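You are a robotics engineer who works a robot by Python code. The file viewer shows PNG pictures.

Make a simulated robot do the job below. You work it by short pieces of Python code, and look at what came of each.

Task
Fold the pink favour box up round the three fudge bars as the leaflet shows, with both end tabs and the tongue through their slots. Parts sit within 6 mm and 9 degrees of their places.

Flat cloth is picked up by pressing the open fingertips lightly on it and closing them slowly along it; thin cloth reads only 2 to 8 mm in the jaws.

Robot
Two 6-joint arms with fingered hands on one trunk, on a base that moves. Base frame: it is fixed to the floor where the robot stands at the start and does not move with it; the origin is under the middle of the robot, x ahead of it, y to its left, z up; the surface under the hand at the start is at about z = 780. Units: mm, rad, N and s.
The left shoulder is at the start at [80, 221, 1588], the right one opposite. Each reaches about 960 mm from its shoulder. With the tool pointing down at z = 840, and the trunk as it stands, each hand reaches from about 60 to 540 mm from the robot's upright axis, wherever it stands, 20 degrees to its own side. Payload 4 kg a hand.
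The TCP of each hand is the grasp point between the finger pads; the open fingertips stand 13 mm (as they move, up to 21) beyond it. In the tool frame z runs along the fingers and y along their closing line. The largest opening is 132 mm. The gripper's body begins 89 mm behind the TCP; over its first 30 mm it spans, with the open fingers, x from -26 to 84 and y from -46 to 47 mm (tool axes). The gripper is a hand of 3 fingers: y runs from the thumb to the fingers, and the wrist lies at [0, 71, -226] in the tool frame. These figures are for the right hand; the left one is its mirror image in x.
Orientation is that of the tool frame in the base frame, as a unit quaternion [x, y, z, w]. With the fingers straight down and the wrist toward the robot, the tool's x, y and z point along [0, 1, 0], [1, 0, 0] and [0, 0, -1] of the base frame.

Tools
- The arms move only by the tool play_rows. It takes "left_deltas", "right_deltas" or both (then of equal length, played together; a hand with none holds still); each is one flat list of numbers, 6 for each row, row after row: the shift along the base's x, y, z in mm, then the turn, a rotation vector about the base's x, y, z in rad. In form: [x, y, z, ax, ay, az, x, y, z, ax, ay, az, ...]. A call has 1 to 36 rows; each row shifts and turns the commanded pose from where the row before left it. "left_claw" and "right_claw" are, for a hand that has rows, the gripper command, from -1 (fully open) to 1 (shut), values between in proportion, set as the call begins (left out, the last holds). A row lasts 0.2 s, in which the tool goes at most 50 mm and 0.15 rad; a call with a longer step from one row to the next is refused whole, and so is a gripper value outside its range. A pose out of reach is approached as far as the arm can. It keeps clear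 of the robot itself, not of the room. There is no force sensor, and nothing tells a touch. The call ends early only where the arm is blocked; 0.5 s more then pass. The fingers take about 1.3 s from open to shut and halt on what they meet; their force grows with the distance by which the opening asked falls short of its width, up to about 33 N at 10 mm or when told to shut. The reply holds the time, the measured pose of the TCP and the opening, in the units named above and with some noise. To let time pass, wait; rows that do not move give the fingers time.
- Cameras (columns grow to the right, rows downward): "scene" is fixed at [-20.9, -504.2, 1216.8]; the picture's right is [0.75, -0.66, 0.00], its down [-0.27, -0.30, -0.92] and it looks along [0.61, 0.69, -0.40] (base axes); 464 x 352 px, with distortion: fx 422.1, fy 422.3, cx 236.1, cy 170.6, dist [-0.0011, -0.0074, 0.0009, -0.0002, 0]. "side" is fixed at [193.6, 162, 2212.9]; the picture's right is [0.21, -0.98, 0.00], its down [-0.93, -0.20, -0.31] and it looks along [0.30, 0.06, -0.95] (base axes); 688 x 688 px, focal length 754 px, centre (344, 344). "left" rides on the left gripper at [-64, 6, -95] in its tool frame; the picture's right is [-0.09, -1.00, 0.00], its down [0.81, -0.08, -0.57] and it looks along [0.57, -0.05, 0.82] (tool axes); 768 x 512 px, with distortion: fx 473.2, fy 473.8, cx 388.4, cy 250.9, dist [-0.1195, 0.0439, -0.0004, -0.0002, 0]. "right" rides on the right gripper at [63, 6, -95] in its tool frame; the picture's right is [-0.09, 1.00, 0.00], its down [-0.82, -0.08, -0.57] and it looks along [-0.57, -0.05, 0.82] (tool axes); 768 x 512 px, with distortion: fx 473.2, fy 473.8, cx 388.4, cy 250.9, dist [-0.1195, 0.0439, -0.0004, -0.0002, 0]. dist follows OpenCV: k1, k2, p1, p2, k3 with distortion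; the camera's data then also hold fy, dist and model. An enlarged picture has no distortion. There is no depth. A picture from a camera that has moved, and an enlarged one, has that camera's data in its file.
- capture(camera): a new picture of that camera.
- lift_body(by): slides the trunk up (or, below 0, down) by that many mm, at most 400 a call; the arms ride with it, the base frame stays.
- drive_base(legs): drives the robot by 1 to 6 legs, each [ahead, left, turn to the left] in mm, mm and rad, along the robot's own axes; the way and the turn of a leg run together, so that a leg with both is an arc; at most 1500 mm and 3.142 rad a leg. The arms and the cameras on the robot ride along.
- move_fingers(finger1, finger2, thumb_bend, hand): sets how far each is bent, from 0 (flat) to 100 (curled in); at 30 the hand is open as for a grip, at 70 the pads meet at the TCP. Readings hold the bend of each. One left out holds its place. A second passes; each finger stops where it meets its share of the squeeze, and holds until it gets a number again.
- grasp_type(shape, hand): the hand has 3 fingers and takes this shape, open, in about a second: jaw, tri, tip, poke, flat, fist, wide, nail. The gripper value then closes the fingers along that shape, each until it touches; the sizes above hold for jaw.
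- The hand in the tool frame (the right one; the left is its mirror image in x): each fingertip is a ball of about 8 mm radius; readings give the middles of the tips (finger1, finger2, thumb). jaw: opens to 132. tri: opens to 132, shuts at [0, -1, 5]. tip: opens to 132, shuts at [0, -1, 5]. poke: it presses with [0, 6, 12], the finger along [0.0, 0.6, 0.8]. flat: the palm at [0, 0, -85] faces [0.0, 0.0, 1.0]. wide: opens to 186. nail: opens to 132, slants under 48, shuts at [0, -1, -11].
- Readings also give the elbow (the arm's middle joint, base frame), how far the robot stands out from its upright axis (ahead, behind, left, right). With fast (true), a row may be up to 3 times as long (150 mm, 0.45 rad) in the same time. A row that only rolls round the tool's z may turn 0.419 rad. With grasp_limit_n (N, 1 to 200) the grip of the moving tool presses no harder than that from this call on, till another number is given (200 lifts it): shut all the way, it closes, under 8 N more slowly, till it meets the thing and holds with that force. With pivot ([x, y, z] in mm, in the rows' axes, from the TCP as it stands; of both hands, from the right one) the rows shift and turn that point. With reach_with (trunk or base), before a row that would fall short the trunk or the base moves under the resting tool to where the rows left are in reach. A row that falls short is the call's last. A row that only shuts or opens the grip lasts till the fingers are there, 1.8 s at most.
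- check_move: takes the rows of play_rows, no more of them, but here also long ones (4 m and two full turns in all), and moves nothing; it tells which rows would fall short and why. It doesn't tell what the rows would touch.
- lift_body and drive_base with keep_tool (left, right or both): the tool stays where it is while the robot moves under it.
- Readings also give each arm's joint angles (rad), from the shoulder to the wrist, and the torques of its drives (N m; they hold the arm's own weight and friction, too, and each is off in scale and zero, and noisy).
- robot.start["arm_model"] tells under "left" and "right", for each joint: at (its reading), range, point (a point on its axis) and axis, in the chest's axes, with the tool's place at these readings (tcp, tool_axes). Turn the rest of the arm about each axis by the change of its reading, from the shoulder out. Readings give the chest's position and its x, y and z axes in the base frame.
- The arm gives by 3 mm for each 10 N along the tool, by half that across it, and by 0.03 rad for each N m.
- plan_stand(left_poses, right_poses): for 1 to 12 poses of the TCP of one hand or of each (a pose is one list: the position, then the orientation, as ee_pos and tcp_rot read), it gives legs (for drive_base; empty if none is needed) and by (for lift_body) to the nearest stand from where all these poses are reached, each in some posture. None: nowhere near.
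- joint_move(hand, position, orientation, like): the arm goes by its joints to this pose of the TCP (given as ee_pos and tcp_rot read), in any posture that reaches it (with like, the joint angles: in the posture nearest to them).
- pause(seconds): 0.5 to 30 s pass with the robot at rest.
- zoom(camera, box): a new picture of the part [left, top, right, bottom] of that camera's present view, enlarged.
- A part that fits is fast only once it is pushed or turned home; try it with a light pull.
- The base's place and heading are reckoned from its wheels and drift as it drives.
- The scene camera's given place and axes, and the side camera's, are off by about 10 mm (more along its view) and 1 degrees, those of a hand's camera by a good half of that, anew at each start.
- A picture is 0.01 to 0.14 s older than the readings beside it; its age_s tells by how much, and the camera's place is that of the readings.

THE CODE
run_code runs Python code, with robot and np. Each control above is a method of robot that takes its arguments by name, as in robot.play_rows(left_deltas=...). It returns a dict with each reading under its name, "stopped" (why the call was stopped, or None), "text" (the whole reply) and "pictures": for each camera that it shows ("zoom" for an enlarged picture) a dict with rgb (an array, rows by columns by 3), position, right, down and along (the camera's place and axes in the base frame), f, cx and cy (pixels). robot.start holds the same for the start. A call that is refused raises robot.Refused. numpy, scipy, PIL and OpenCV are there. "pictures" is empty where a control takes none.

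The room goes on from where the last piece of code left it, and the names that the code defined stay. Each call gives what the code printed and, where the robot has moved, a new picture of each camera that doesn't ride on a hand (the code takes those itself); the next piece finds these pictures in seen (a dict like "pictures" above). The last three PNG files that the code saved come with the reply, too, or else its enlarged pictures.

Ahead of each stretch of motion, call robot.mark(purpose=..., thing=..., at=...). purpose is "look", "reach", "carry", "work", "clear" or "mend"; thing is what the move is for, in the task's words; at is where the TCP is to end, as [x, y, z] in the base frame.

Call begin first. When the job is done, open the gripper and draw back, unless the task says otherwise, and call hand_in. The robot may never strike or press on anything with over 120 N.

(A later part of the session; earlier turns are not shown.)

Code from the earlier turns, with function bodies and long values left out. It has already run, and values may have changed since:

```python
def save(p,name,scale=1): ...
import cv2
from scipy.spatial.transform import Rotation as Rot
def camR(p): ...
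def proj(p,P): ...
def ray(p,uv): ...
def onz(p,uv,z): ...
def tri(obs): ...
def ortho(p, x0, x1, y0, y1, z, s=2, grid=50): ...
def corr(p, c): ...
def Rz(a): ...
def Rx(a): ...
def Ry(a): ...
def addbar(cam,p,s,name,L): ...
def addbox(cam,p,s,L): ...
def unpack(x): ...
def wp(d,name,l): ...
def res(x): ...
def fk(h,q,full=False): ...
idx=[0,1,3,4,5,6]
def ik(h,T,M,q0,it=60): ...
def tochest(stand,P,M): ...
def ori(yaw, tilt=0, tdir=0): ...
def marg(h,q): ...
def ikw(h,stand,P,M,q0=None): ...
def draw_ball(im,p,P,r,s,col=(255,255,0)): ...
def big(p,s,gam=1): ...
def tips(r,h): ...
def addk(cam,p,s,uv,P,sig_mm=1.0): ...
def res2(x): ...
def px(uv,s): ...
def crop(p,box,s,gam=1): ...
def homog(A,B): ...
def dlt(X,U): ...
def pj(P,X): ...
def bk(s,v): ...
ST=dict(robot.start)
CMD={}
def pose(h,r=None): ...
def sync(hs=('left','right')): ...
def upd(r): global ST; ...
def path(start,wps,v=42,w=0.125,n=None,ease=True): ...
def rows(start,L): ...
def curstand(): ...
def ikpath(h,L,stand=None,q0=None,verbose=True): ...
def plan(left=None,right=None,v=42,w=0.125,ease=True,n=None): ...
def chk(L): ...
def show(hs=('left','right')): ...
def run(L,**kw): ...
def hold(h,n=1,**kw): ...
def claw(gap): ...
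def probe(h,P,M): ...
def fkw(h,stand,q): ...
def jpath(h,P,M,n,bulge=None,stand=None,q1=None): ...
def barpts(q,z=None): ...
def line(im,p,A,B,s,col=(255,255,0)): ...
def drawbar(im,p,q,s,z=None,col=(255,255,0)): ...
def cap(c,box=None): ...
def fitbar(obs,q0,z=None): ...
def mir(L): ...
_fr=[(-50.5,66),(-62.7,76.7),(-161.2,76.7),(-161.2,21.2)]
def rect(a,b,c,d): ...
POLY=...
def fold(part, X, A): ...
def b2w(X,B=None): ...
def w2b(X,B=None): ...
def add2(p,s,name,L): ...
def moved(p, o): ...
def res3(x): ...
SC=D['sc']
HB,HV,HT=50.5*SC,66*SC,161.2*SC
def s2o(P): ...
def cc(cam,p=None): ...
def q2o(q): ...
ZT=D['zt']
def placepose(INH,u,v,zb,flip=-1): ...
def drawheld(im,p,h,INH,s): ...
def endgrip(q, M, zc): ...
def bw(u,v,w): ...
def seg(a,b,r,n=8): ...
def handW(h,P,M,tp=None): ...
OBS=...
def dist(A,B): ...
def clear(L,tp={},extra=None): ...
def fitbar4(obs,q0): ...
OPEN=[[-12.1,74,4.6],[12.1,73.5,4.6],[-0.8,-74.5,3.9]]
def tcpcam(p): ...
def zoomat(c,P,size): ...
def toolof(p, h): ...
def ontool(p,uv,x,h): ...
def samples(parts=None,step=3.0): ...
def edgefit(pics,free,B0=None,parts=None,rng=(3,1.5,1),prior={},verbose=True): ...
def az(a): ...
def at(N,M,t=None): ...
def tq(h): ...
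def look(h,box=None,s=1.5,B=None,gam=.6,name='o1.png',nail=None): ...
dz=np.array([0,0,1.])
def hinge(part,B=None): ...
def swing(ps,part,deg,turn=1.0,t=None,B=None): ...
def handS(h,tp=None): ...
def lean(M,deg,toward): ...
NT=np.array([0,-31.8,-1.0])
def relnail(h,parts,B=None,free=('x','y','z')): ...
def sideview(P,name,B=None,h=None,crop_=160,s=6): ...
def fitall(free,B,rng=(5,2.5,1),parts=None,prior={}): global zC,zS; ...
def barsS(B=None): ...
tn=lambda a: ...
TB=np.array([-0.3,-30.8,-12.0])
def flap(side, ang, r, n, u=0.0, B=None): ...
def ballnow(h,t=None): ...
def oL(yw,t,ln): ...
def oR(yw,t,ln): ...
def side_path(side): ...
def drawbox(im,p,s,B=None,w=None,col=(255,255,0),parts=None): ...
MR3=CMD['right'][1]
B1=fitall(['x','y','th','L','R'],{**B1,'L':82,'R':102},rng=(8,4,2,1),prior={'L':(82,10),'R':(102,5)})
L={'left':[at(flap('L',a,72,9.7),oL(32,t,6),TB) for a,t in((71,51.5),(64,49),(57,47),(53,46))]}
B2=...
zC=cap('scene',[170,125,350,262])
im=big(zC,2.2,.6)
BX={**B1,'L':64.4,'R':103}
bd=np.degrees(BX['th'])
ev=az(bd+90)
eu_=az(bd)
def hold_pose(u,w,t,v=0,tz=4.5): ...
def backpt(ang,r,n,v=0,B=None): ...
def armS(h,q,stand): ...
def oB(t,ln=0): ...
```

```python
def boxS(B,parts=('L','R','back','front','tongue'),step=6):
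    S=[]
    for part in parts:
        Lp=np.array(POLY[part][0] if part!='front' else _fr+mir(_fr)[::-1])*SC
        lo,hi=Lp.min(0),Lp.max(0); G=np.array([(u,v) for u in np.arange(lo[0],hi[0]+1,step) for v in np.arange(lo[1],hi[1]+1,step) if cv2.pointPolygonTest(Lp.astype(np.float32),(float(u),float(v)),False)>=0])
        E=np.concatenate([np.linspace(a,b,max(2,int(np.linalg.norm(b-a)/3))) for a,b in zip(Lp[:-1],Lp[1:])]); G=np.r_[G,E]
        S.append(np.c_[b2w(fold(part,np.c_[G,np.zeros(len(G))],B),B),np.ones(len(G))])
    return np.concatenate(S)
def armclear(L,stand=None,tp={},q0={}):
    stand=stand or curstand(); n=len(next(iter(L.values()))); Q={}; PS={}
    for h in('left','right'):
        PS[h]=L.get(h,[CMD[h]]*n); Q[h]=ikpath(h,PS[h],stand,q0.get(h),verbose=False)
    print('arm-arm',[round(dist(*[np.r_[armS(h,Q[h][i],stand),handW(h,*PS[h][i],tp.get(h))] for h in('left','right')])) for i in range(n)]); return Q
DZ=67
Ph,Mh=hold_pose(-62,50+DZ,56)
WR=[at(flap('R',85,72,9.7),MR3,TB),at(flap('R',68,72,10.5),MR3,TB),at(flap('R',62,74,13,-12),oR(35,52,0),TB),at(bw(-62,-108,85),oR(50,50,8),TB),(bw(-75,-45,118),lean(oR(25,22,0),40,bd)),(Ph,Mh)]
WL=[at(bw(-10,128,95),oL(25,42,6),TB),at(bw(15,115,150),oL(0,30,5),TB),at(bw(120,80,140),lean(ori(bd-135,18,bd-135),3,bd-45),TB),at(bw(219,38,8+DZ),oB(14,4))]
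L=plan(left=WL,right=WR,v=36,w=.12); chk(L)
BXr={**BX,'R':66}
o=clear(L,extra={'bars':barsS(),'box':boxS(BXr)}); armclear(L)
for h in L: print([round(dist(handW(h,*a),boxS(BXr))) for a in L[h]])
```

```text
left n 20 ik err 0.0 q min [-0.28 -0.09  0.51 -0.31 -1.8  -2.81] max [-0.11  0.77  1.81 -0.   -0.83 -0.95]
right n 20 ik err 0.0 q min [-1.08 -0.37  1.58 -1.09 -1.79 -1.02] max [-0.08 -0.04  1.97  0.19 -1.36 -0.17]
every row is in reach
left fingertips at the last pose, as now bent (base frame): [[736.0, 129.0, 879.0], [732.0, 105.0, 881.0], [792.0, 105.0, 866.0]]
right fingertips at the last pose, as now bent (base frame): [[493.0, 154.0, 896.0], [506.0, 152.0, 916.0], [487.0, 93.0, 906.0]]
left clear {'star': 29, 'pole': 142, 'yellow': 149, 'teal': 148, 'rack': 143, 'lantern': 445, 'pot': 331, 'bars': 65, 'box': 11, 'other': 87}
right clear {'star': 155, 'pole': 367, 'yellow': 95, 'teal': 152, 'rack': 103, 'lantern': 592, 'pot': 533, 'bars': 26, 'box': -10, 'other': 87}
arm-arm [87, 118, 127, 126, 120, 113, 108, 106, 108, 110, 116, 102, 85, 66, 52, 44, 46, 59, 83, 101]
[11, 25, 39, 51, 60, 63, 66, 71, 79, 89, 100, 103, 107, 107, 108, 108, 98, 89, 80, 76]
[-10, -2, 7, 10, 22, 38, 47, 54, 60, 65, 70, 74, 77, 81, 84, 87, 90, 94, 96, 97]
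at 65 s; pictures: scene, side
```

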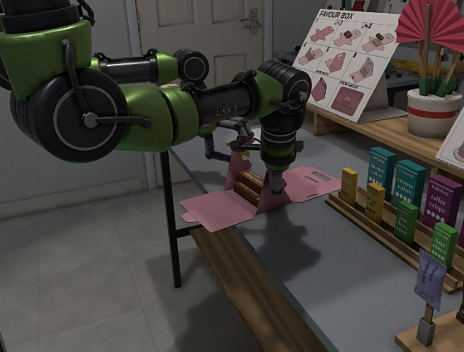

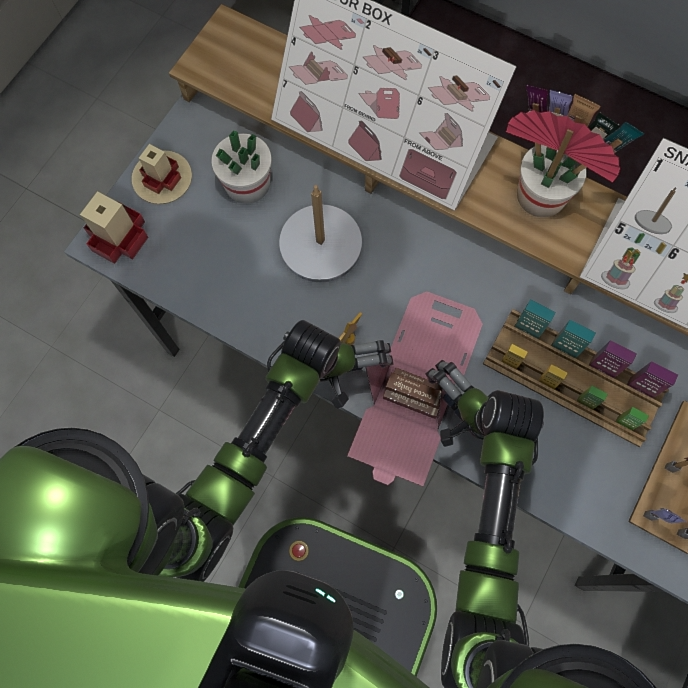

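```python
robot.mark(purpose='reach',thing='end flaps and back panel of the box',at=[float(x) for x in Ph])
run(L)
r=upd(robot.grasp_type(shape='wide',hand='right')); print(r['stopped'],ST['right_fingertips'],ST['right_finger_gap'])
B1=fitall(['x','y','th','L','R'],{**BX,'L':64,'R':66},rng=(8,4,2,1),prior={'L':(64,10),'R':(66,10)})
im=big(zC,2.2,.6); drawbox(im,cc(zC),2.2,B1); save(im,'o3.png')
pR=look('right',None,B=B1,s=1.3); pL=look('left',None,B=B1,s=1.3,name='o2.png',nail=NT)
```

```text
left [760.  110.8 861.4] err [ 0.7  -1.42 -0.61] rot err [-0.26  0.02  0.14] gap 44.5 tips [[-12.2, 30.6, -10.1], [12.1, 30.3, -11.8], [-0.5, -30.9, -12.3]] q [-0.271, 0.785, 0.0, 0.49, -0.082, -0.82, -2.801]
right [501.8 122.5 898.6] err [-1.19  0.51 -1.22] rot err [ 0.17  0.02 -0.09] gap 43.9 tips [[11.7, 29.8, -11.2], [-12.2, 30.0, -10.8], [0.6, -30.7, -11.1]] q [-1.077, -0.112, 0.0, 1.592, -1.093, -1.789, -0.195]
None [[12.3, 99.0, -9.8], [-12.2, 98.5, -9.8], [-0.2, -102.0, -13.5]] 183.3
fit {'x': 567.49, 'y': 109.49, 'th': -10.74, 'L': 65.55, 'R': 74.27} n [446, 376] med 0.22
nail in box [219.66  36.6   73.65]
at 71 s; pictures: scene, side, o3.png, o1.png, o2.png
```

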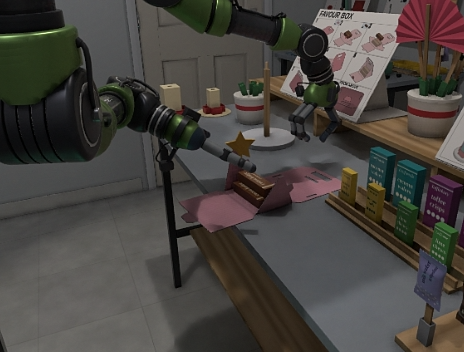

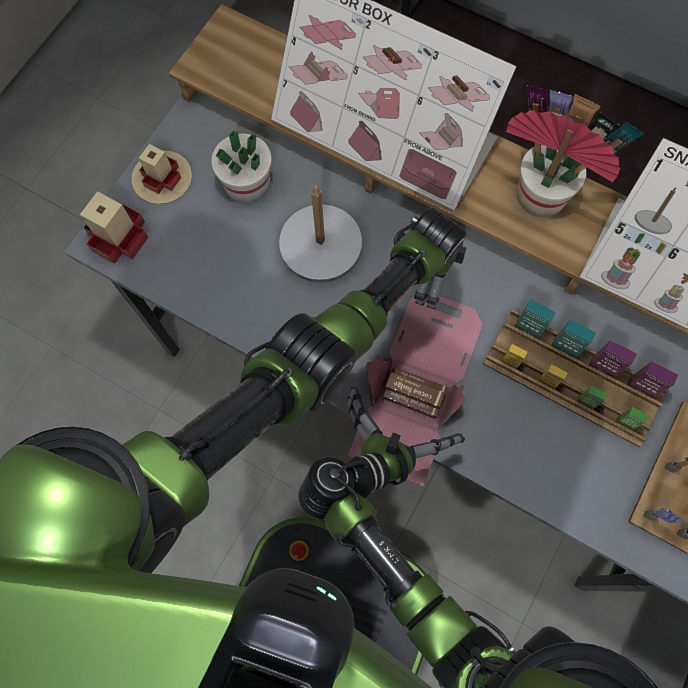

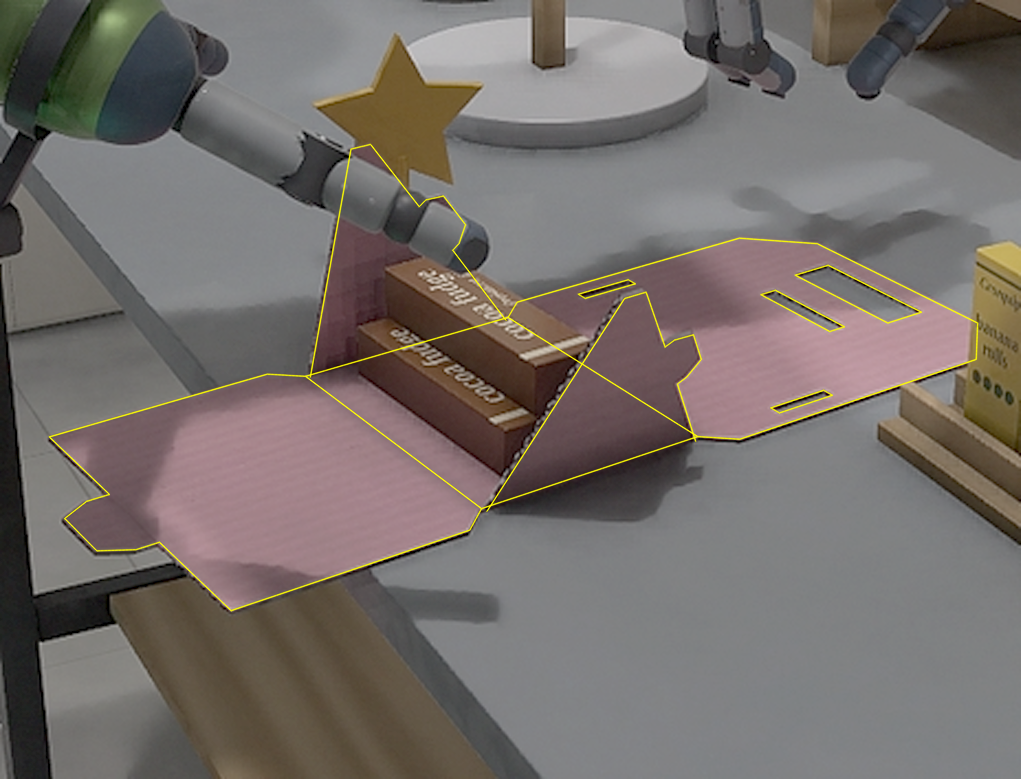

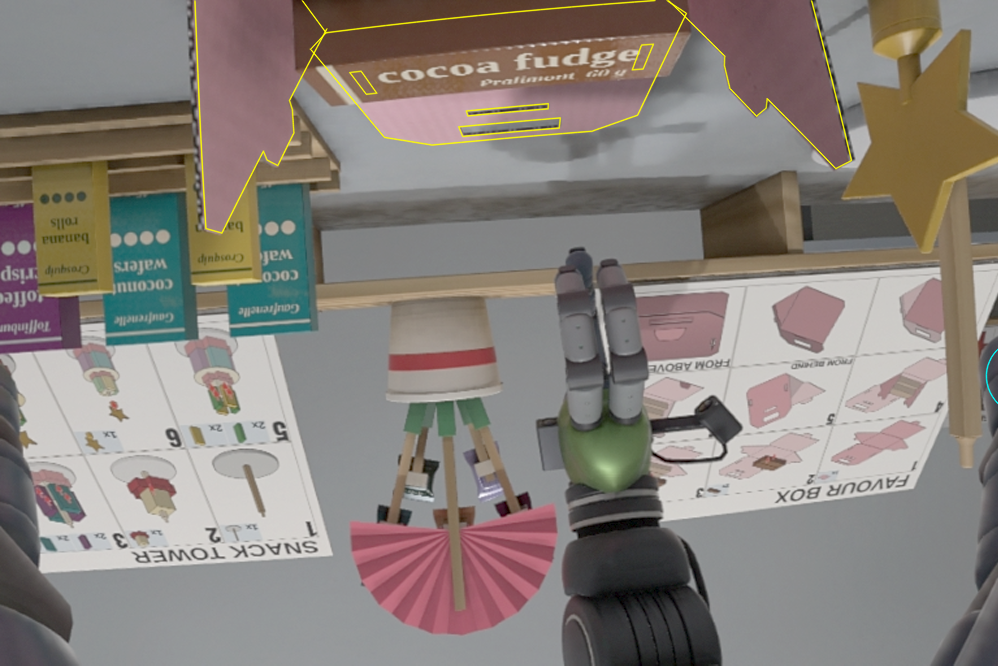

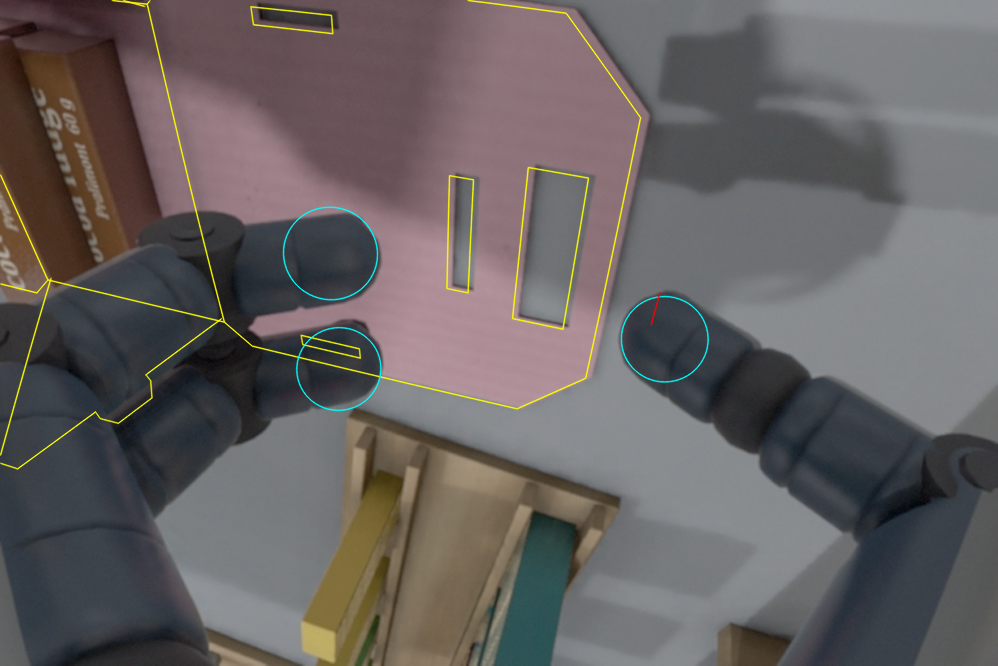

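```python
BX=dict(B1)
before={h:pose(h)[0] for h in('left','right')}
r=upd(robot.lift_body(by=-66)); print(r['stopped'],ST['chest position'])
for h in CMD: CMD[h]=(CMD[h][0]-66*dz,CMD[h][1])
show()
BL=relnail('left',['back'])
pR=look('right',None,s=1.3); pL=look('left',None,B=BL,s=1.3,name='o2.png',nail=NT)
z=zoomat('side',bw(-50,0,40),150); im=big(z,1.4,.7); drawbox(im,cc(z),1.4)
for P in tips(ST,'right'): draw_ball(im,cc(z),P,8,1.4,(0,255,255))
save(im,'o3.png'); print(w2b(tips(ST,'right')))
```

```text
None [85.9, 202.1, 1407.2]
left [759.3 109.9 794.4] err [ 0.   -2.32 -1.61] rot err [-0.26  0.02  0.14] gap 44.5 tips [[-12.2, 30.6, -10.1], [12.1, 30.3, -11.8], [-0.5, -30.9, -12.3]] q [-0.271, 0.785, 0.0, 0.489, -0.082, -0.822, -2.801]
right [501.7 121.1 833.2] err [-1.29 -0.89 -0.62] rot err [ 0.17  0.02 -0.09] gap 185.9 tips [[12.0, 102.5, -12.6], [-11.8, 102.9, -13.6], [0.2, -103.2, -15.3]] q [-1.077, -0.113, 0.0, 1.592, -1.093, -1.789, -0.195]
fit {'x': 570.73, 'y': 109.39, 'z': 781.64} n [240, 114, 61] med 0.09
left nail (tool) [ -0.5 -32.1  -1.3] in box [217.94  34.95   8.58]
nail in box [217.58  34.44   8.4 ]
[[ -83.8   101.69   49.31]
 [ -71.3   102.01   69.59]
 [ -79.76 -104.05   60.01]]
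at 73 s; pictures: scene, side, o1.png, o2.png, o3.png
```

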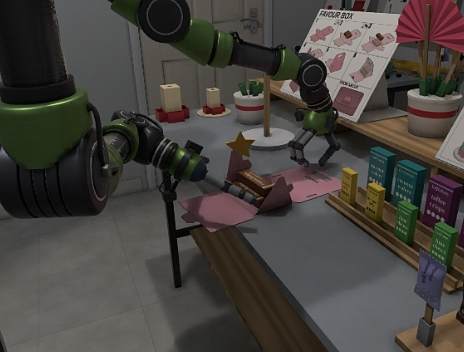

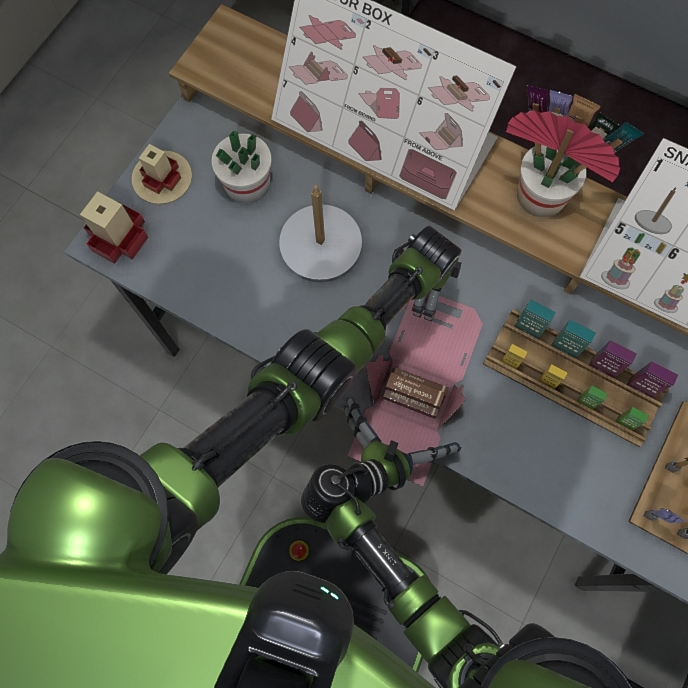

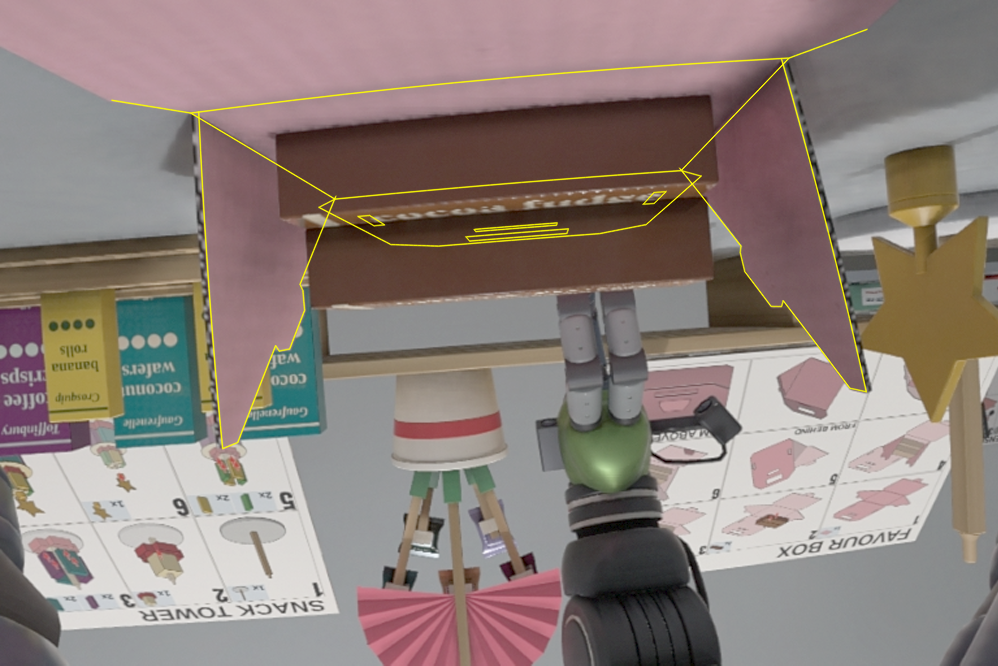

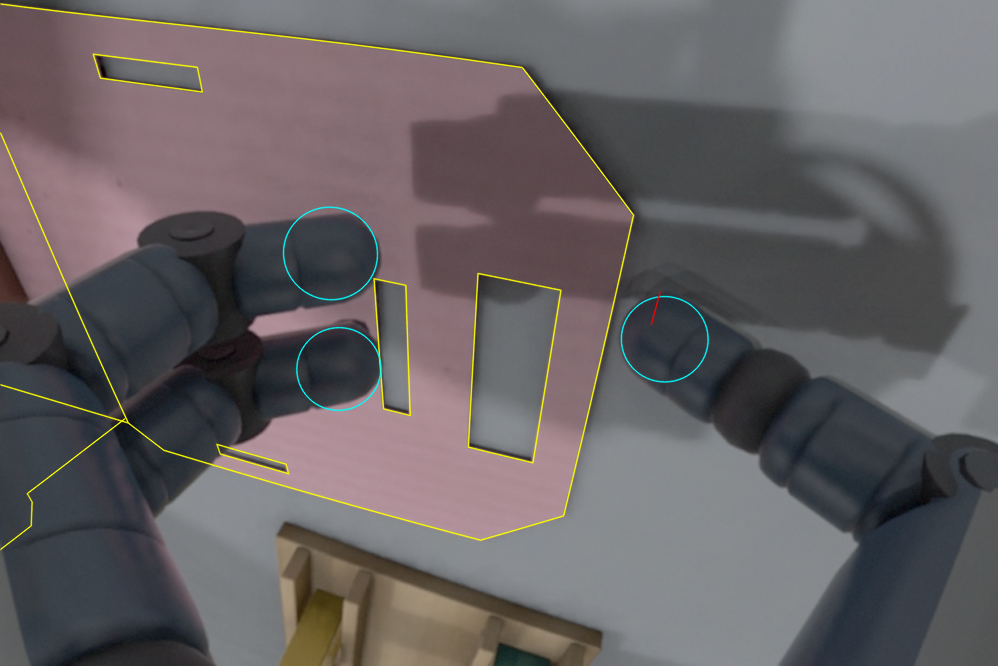

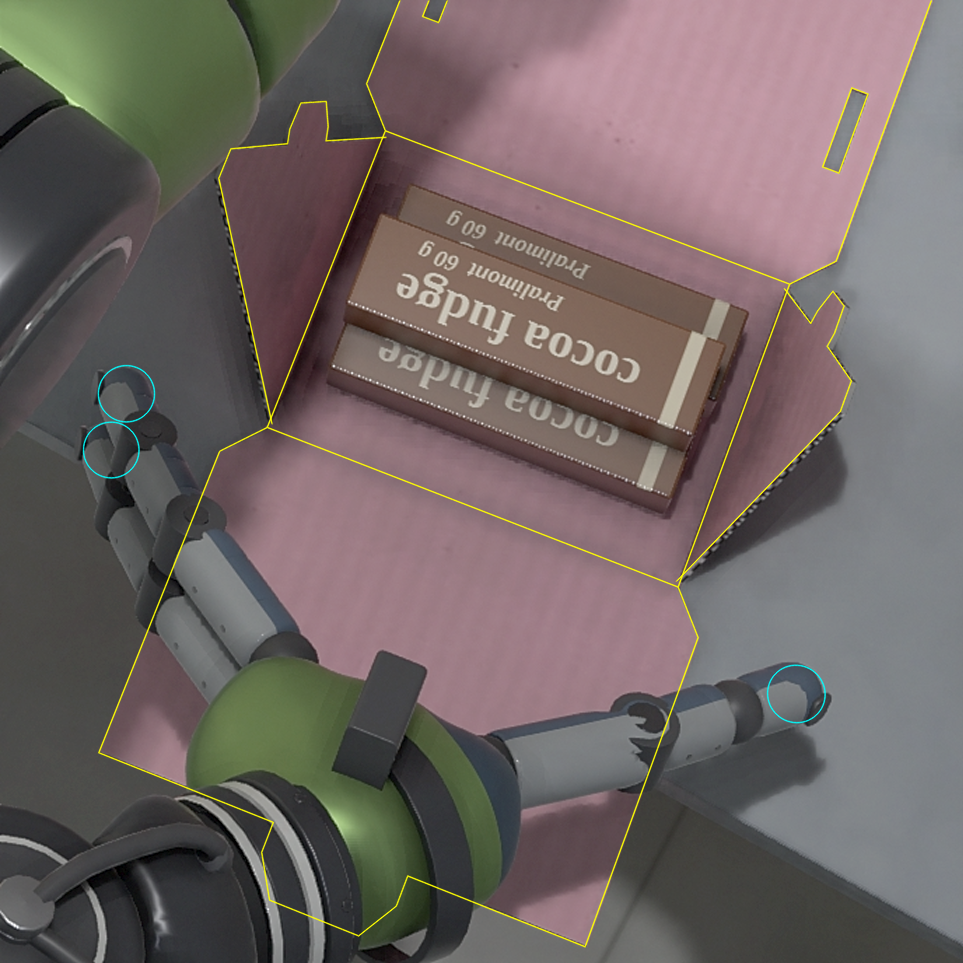

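```python
Mh=CMD['right'][1]
offR=CMD['right'][0]-(tcpcam(pR)+pose('right')[0])/2; print(offR)
def holdat(u,v,w): return (bw(u,v,w)+offR,Mh)
P0,MB=CMD['left']
L=plan(right=[holdat(-38,8,40),holdat(-12,8,38)],left=[(P0-4.5*eu_+3*ev-5.0*dz,MB)],n=5)
chk(L); armclear(L)
robot.mark(purpose='reach',thing='end flaps and back panel of the box',at=[float(x) for x in L['right'][-1][0]])
run(L)
BL=relnail('left',['back'])
pR=look('right',None,s=1.3)
z=zoomat('side',bw(-30,0,40),130); im=big(z,1.4,.7); drawbox(im,cc(z),1.4); save(im,'o2.png'); print(w2b(tips(ST,'right')))
z=zoomat('scene',bw(-50,0,40),130); im=big(z,2,.6); drawbox(im,cc(z),2); save(im,'o3.png')
```

```text
[ 1.33  0.27 -0.18]
left n 5 ik err 0.0 q min [-0.26  0.75  0.51 -0.08 -0.83 -2.81] max [-0.26  0.77  0.53 -0.08 -0.83 -2.81]
right n 5 ik err 0.0 q min [-1.07 -0.09  1.42 -1.1  -1.77 -0.2 ] max [-0.96  0.    1.55 -1.09 -1.66 -0.18]
every row is in reach
left fingertips at the last pose, as now bent (base frame): [[732.0, 131.0, 807.0], [727.0, 108.0, 809.0], [788.0, 108.0, 794.0]]
right fingertips at the last pose, as now bent (base frame): [[560.0, 224.0, 815.0], [573.0, 222.0, 834.0], [527.0, 21.0, 826.0]]
arm-arm [100, 97, 92, 87, 84]
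left [755.5 114.3 788.6] err [ 0.06 -1.71 -2.41] rot err [-0.26  0.02  0.14] gap 44.5 tips [[-12.2, 30.6, -10.1], [12.1, 30.3, -11.8], [-0.5, -30.9, -12.3]] q [-0.267, 0.759, 0.0, 0.52, -0.08, -0.824, -2.806]
right [557.7 120.1 817.1] err [-0.82  0.25 -1.02] rot err [ 0.17  0.02 -0.09] gap 185.9 tips [[12.0, 102.5, -12.6], [-11.8, 102.9, -13.6], [0.2, -103.2, -15.3]] q [-0.96, -0.005, 0.0, 1.429, -1.107, -1.662, -0.201]
fit {'x': 570.34, 'y': 110.29, 'z': 782.12} n [243, 101, 51] med 0.09
left nail (tool) [ -0.5 -32.1  -1.3] in box [213.21  38.39   1.91]
[[-28.59 111.14  33.21]
 [-16.1  111.46  53.49]
 [-24.55 -94.6   43.91]]
at 74 s; pictures: scene, side, o1.png, o2.png, o3.png
```

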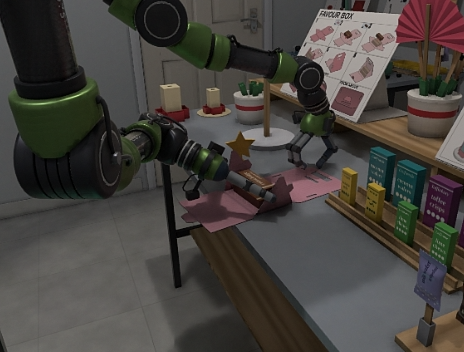

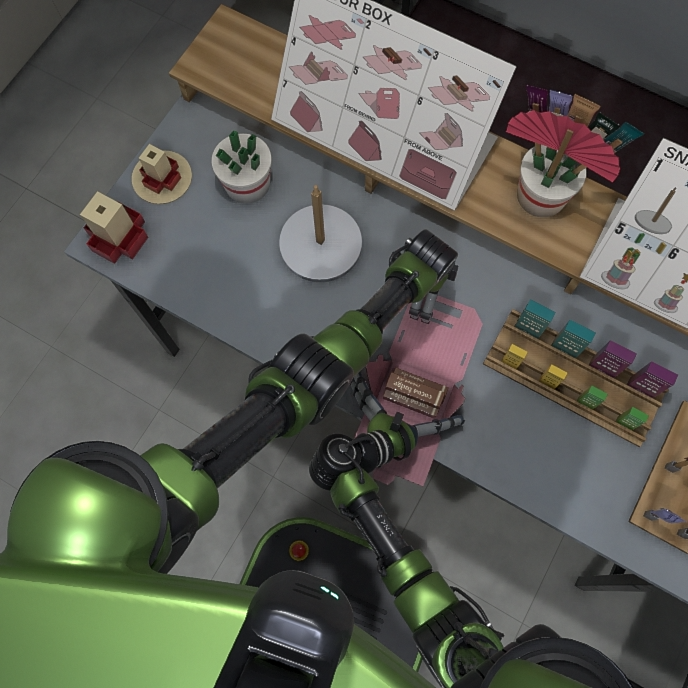

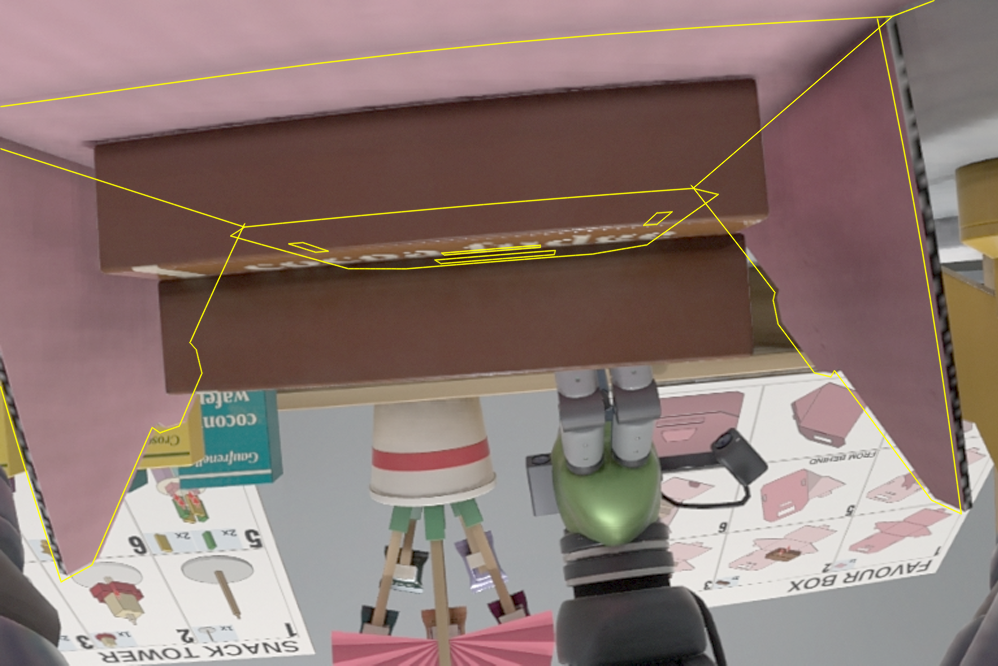

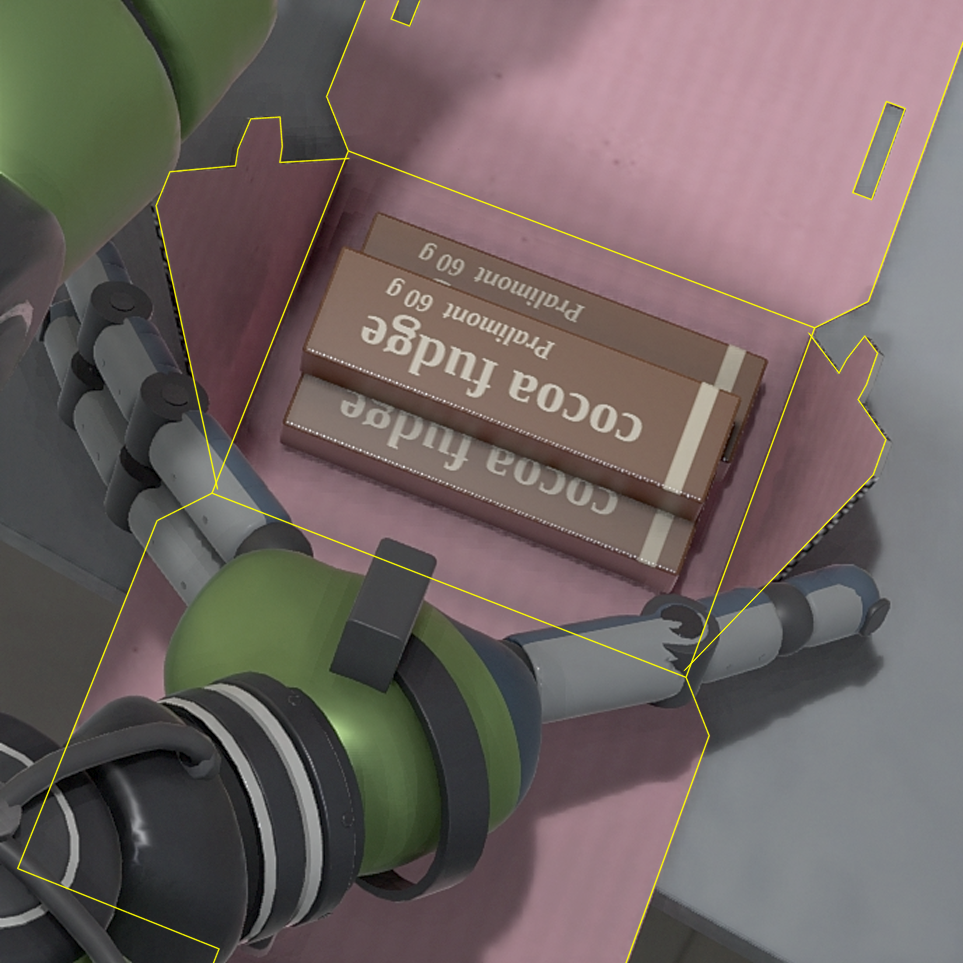

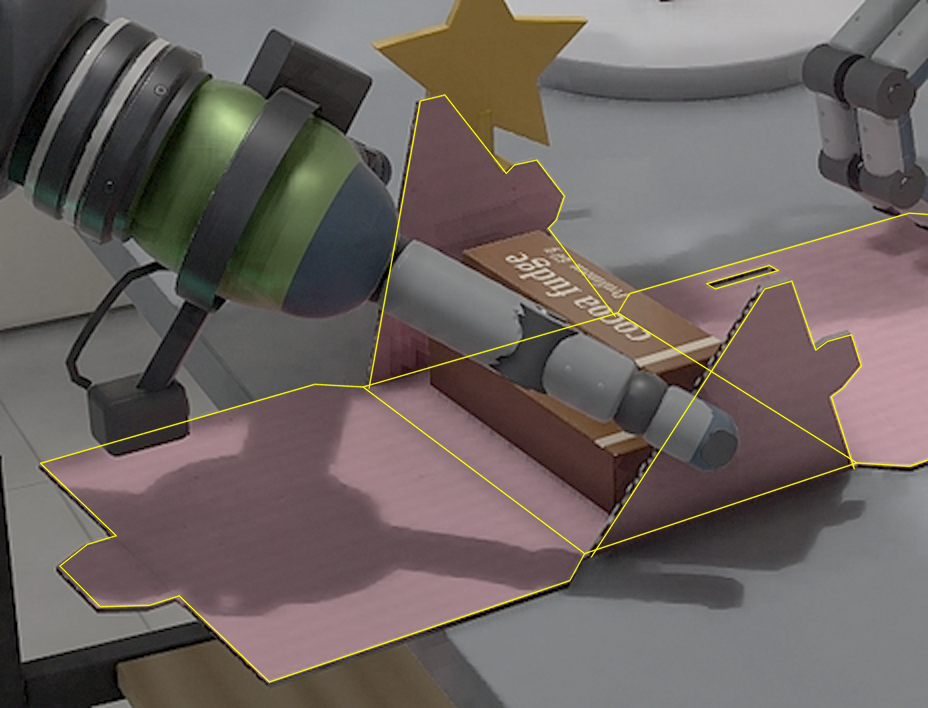

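```python
def wclaw(g): return float(np.clip(1-2*g/186,-1,1))
robot.mark(purpose='work',thing='both end flaps of the box',at=[float(x) for x in holdat(-18,0,51)[0]])
run(plan(right=[holdat(-14,3,44),holdat(-18,0,51.5)],n=4),right_claw=wclaw(140))
print(w2b(tips(ST,'right')))
def topview(B,name='o2.png',c=(0,0,40),size=115):
    z=zoomat('side',b2w(c,B),size); im=big(z,1.5,.7); drawbox(im,cc(z),1.5,B); save(im,name); return z
B1=fitall(['x','y','th','L','R'],{**BX,'L':88,'R':88},rng=(6,3,1.5,1),prior={'L':(88,10),'R':(88,10)})
pR=look('right',None,B=B1,s=1.3); topview(B1,c=(-10,0,40))
z=zoomat('scene',bw(-50,0,40),130); im=big(z,2,.6); drawbox(im,cc(z),2,B1); save(im,'o3.png')
```

```text
right [549.2 114.5 831.9] err [-1.94  1.39  0.28] rot err [ 0.17  0.02 -0.09] gap 124.5 tips [[11.7, 73.1, 3.9], [-12.1, 75.0, 3.2], [0.6, -70.7, 3.8]] q [-0.958, -0.04, 0.0, 1.51, -1.11, -1.679, -0.241]
[[-22.11  74.66  38.93]
 [ -9.36  76.48  59.05]
 [-16.21 -69.18  47.77]]
fit {'x': 567.55, 'y': 109.41, 'th': -10.72, 'L': 92.13, 'R': 91.16} n [401, 360] med 0.22
at 76 s; pictures: scene, side, o1.png, o2.png, o3.png
```

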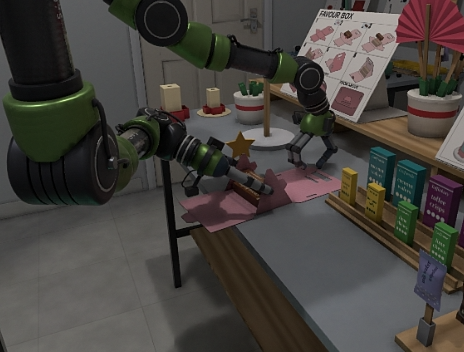

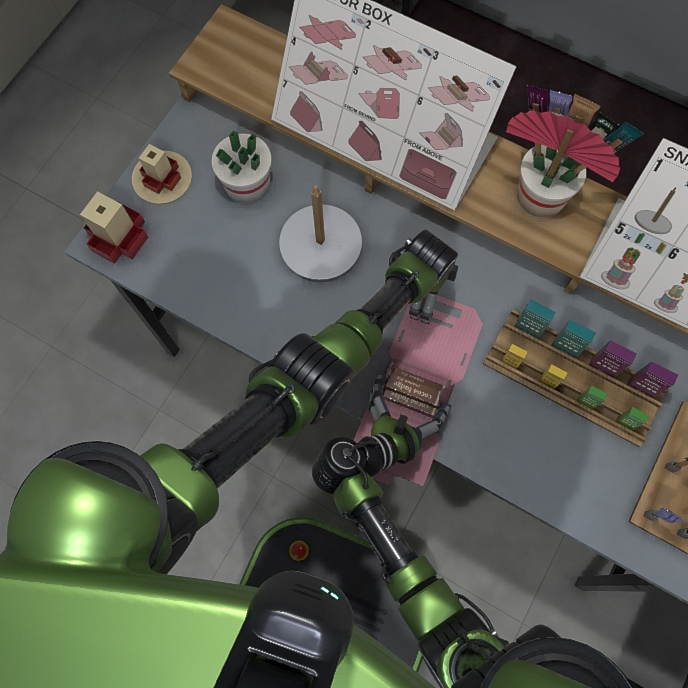

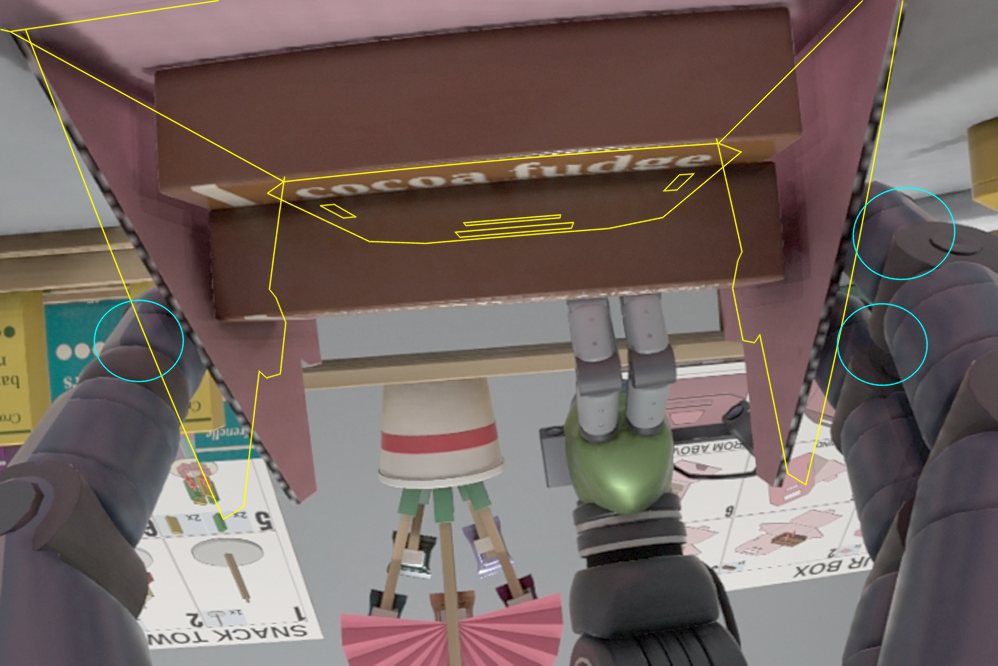

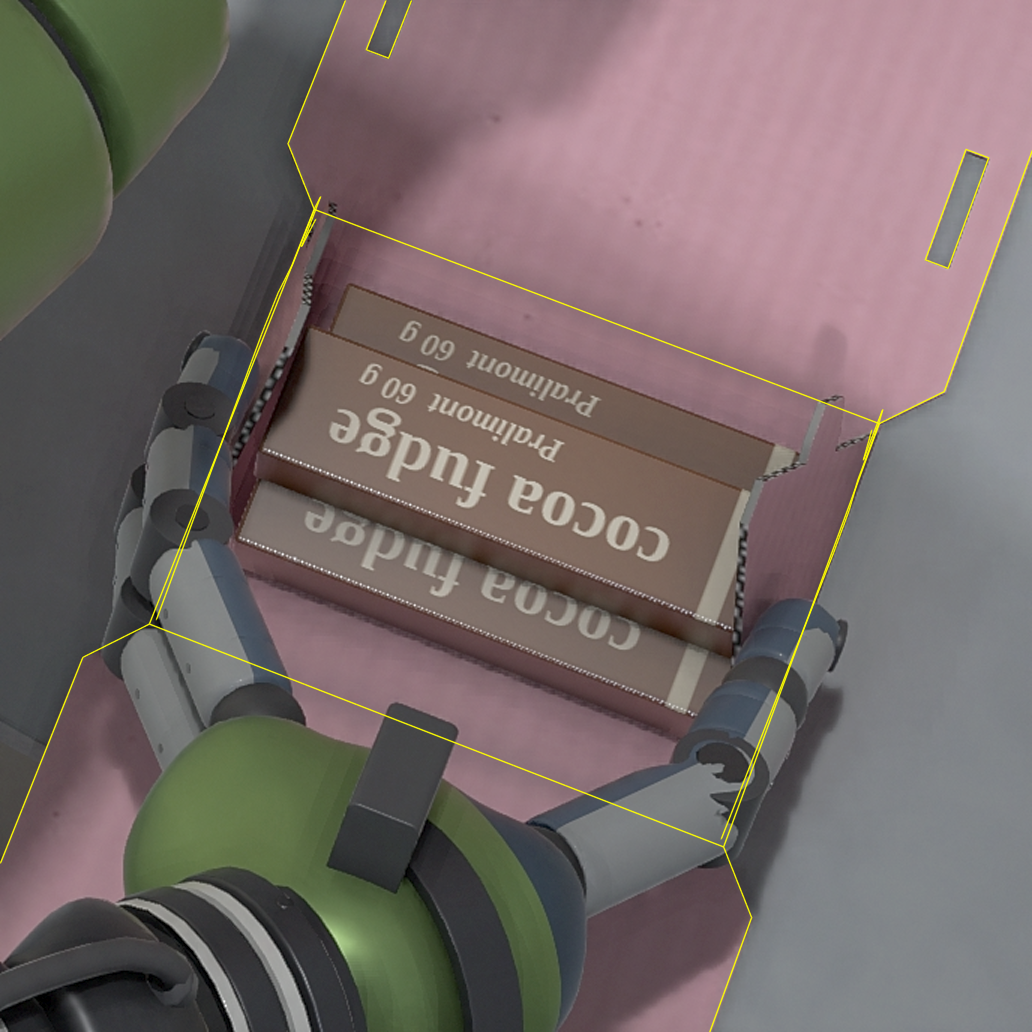

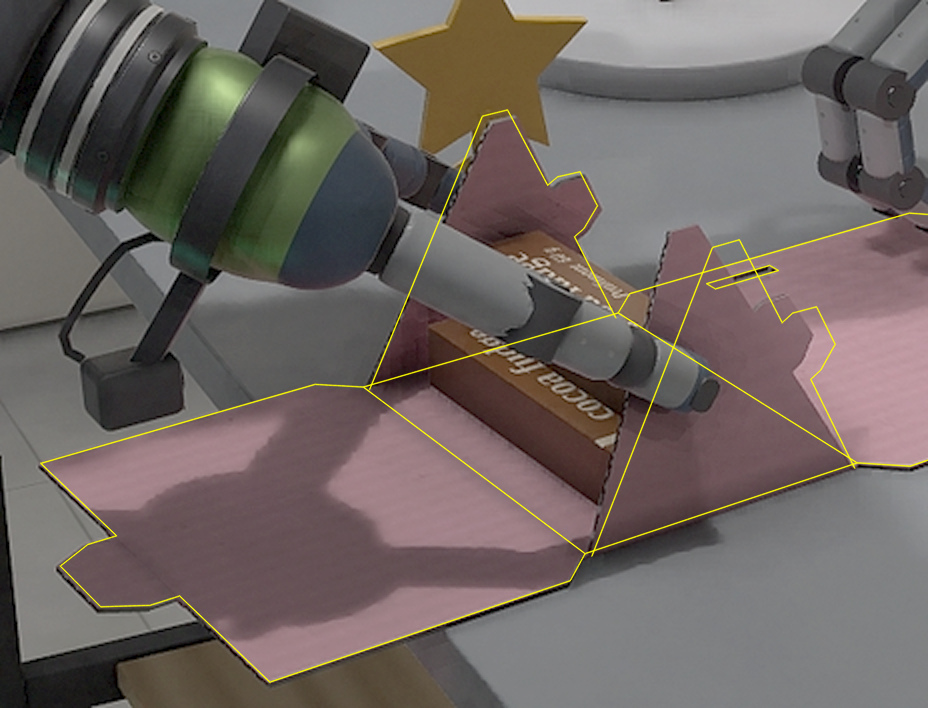

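```python
P0,MB=CMD['left']; PRh=CMD['right'][0]-2.3*ev
N0=P0+MB@NT; N1=N0-3.3*dz-7.6*eu_
HC=N1-(159.4-3.3)*eu_+2.4*dz
def swingB(deg,turn,extra=0):
    R=Rot.from_rotvec(-ev*np.radians(deg)).as_matrix(); d=N1-HC; d=d*(1-extra/np.linalg.norm(d))
    return at(HC+R@d,Rot.from_rotvec(-ev*np.radians(turn)).as_matrix()@MB)
Ll=[at(N0-2*dz,MB),at(N0-3.4*dz-.5*eu_,MB),at(N0-3.4*dz-3*eu_,MB),at(N0-3.4*dz-6*eu_,MB),at(N1,MB)]+[swingB(a,a*.2) for a in(.6,2.5,6,10)]
Lfull={'left':Ll+[swingB(a,a*.2) for a in(16,24,32,40,47,50)]}
ikpath('left',Lfull['left']); armclear(Lfull)
robot.mark(purpose='work',thing='back panel of the box',at=[float(x) for x in Lfull['left'][-1][0]])
run({'left':Ll,'right':[(PRh,Mh)]*len(Ll)},right_claw=1,grasp_limit_n=9); print(tq('left'),tq('right'))
B1=fitall(['x','y','th','back'],{**BX,'L':103,'R':103,'back':8},rng=(8,4,2,1),parts=['front','back','tongue'],prior={'back':(8,10)})
pL=look('left',None,B=B1,s=1.3,nail=NT); topview(B1,c=(-10,0,40))
im=big(zC,2.2,.6); drawbox(im,cc(zC),2.2,B1); save(im,'o3.png')
```

```text
left n 15 ik err 0.0 q min [-0.32  0.35  0.51 -0.14 -1.25 -2.82] max [-0.26  0.75  1.52 -0.08 -0.81 -2.8 ]
arm-arm [78, 78, 73, 66, 63, 61, 56, 47, 39, 28, 18, 11, 7, 6, 6]
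left [746.1 116.6 815.3] err [ 0.26 -1.23  1.54] rot err [ 0.06  0.17 -0.22] gap 44.2 tips [[-12.2, 30.6, -10.1], [12.1, 30.3, -11.8], [-0.2, -31.2, -12.0]] q [-0.272, 0.621, 0.0, 0.843, -0.082, -0.976, -2.817]
right [549.5 110.  831.7] err [-1.21 -0.85  0.08] rot err [0.22 0.02 0.07] gap 110.3 tips [[12.6, 64.2, 5.0], [-11.7, 61.3, 5.9], [-0.1, -61.4, 4.8]] q [-0.953, -0.049, 0.0, 1.52, -1.11, -1.674, -0.246]
[-0.77 16.91  6.97  0.41 -0.77 -0.02] [ 1.16  6.99  8.37 -1.45  0.43  0.54]
fit {'x': 563.98, 'y': 107.23, 'th': -10.58, 'back': 9.86} n [336, 273] med 0.23
nail in box [209.2   43.81  26.47]
at 78 s; pictures: scene, side, o1.png, o2.png, o3.png
```

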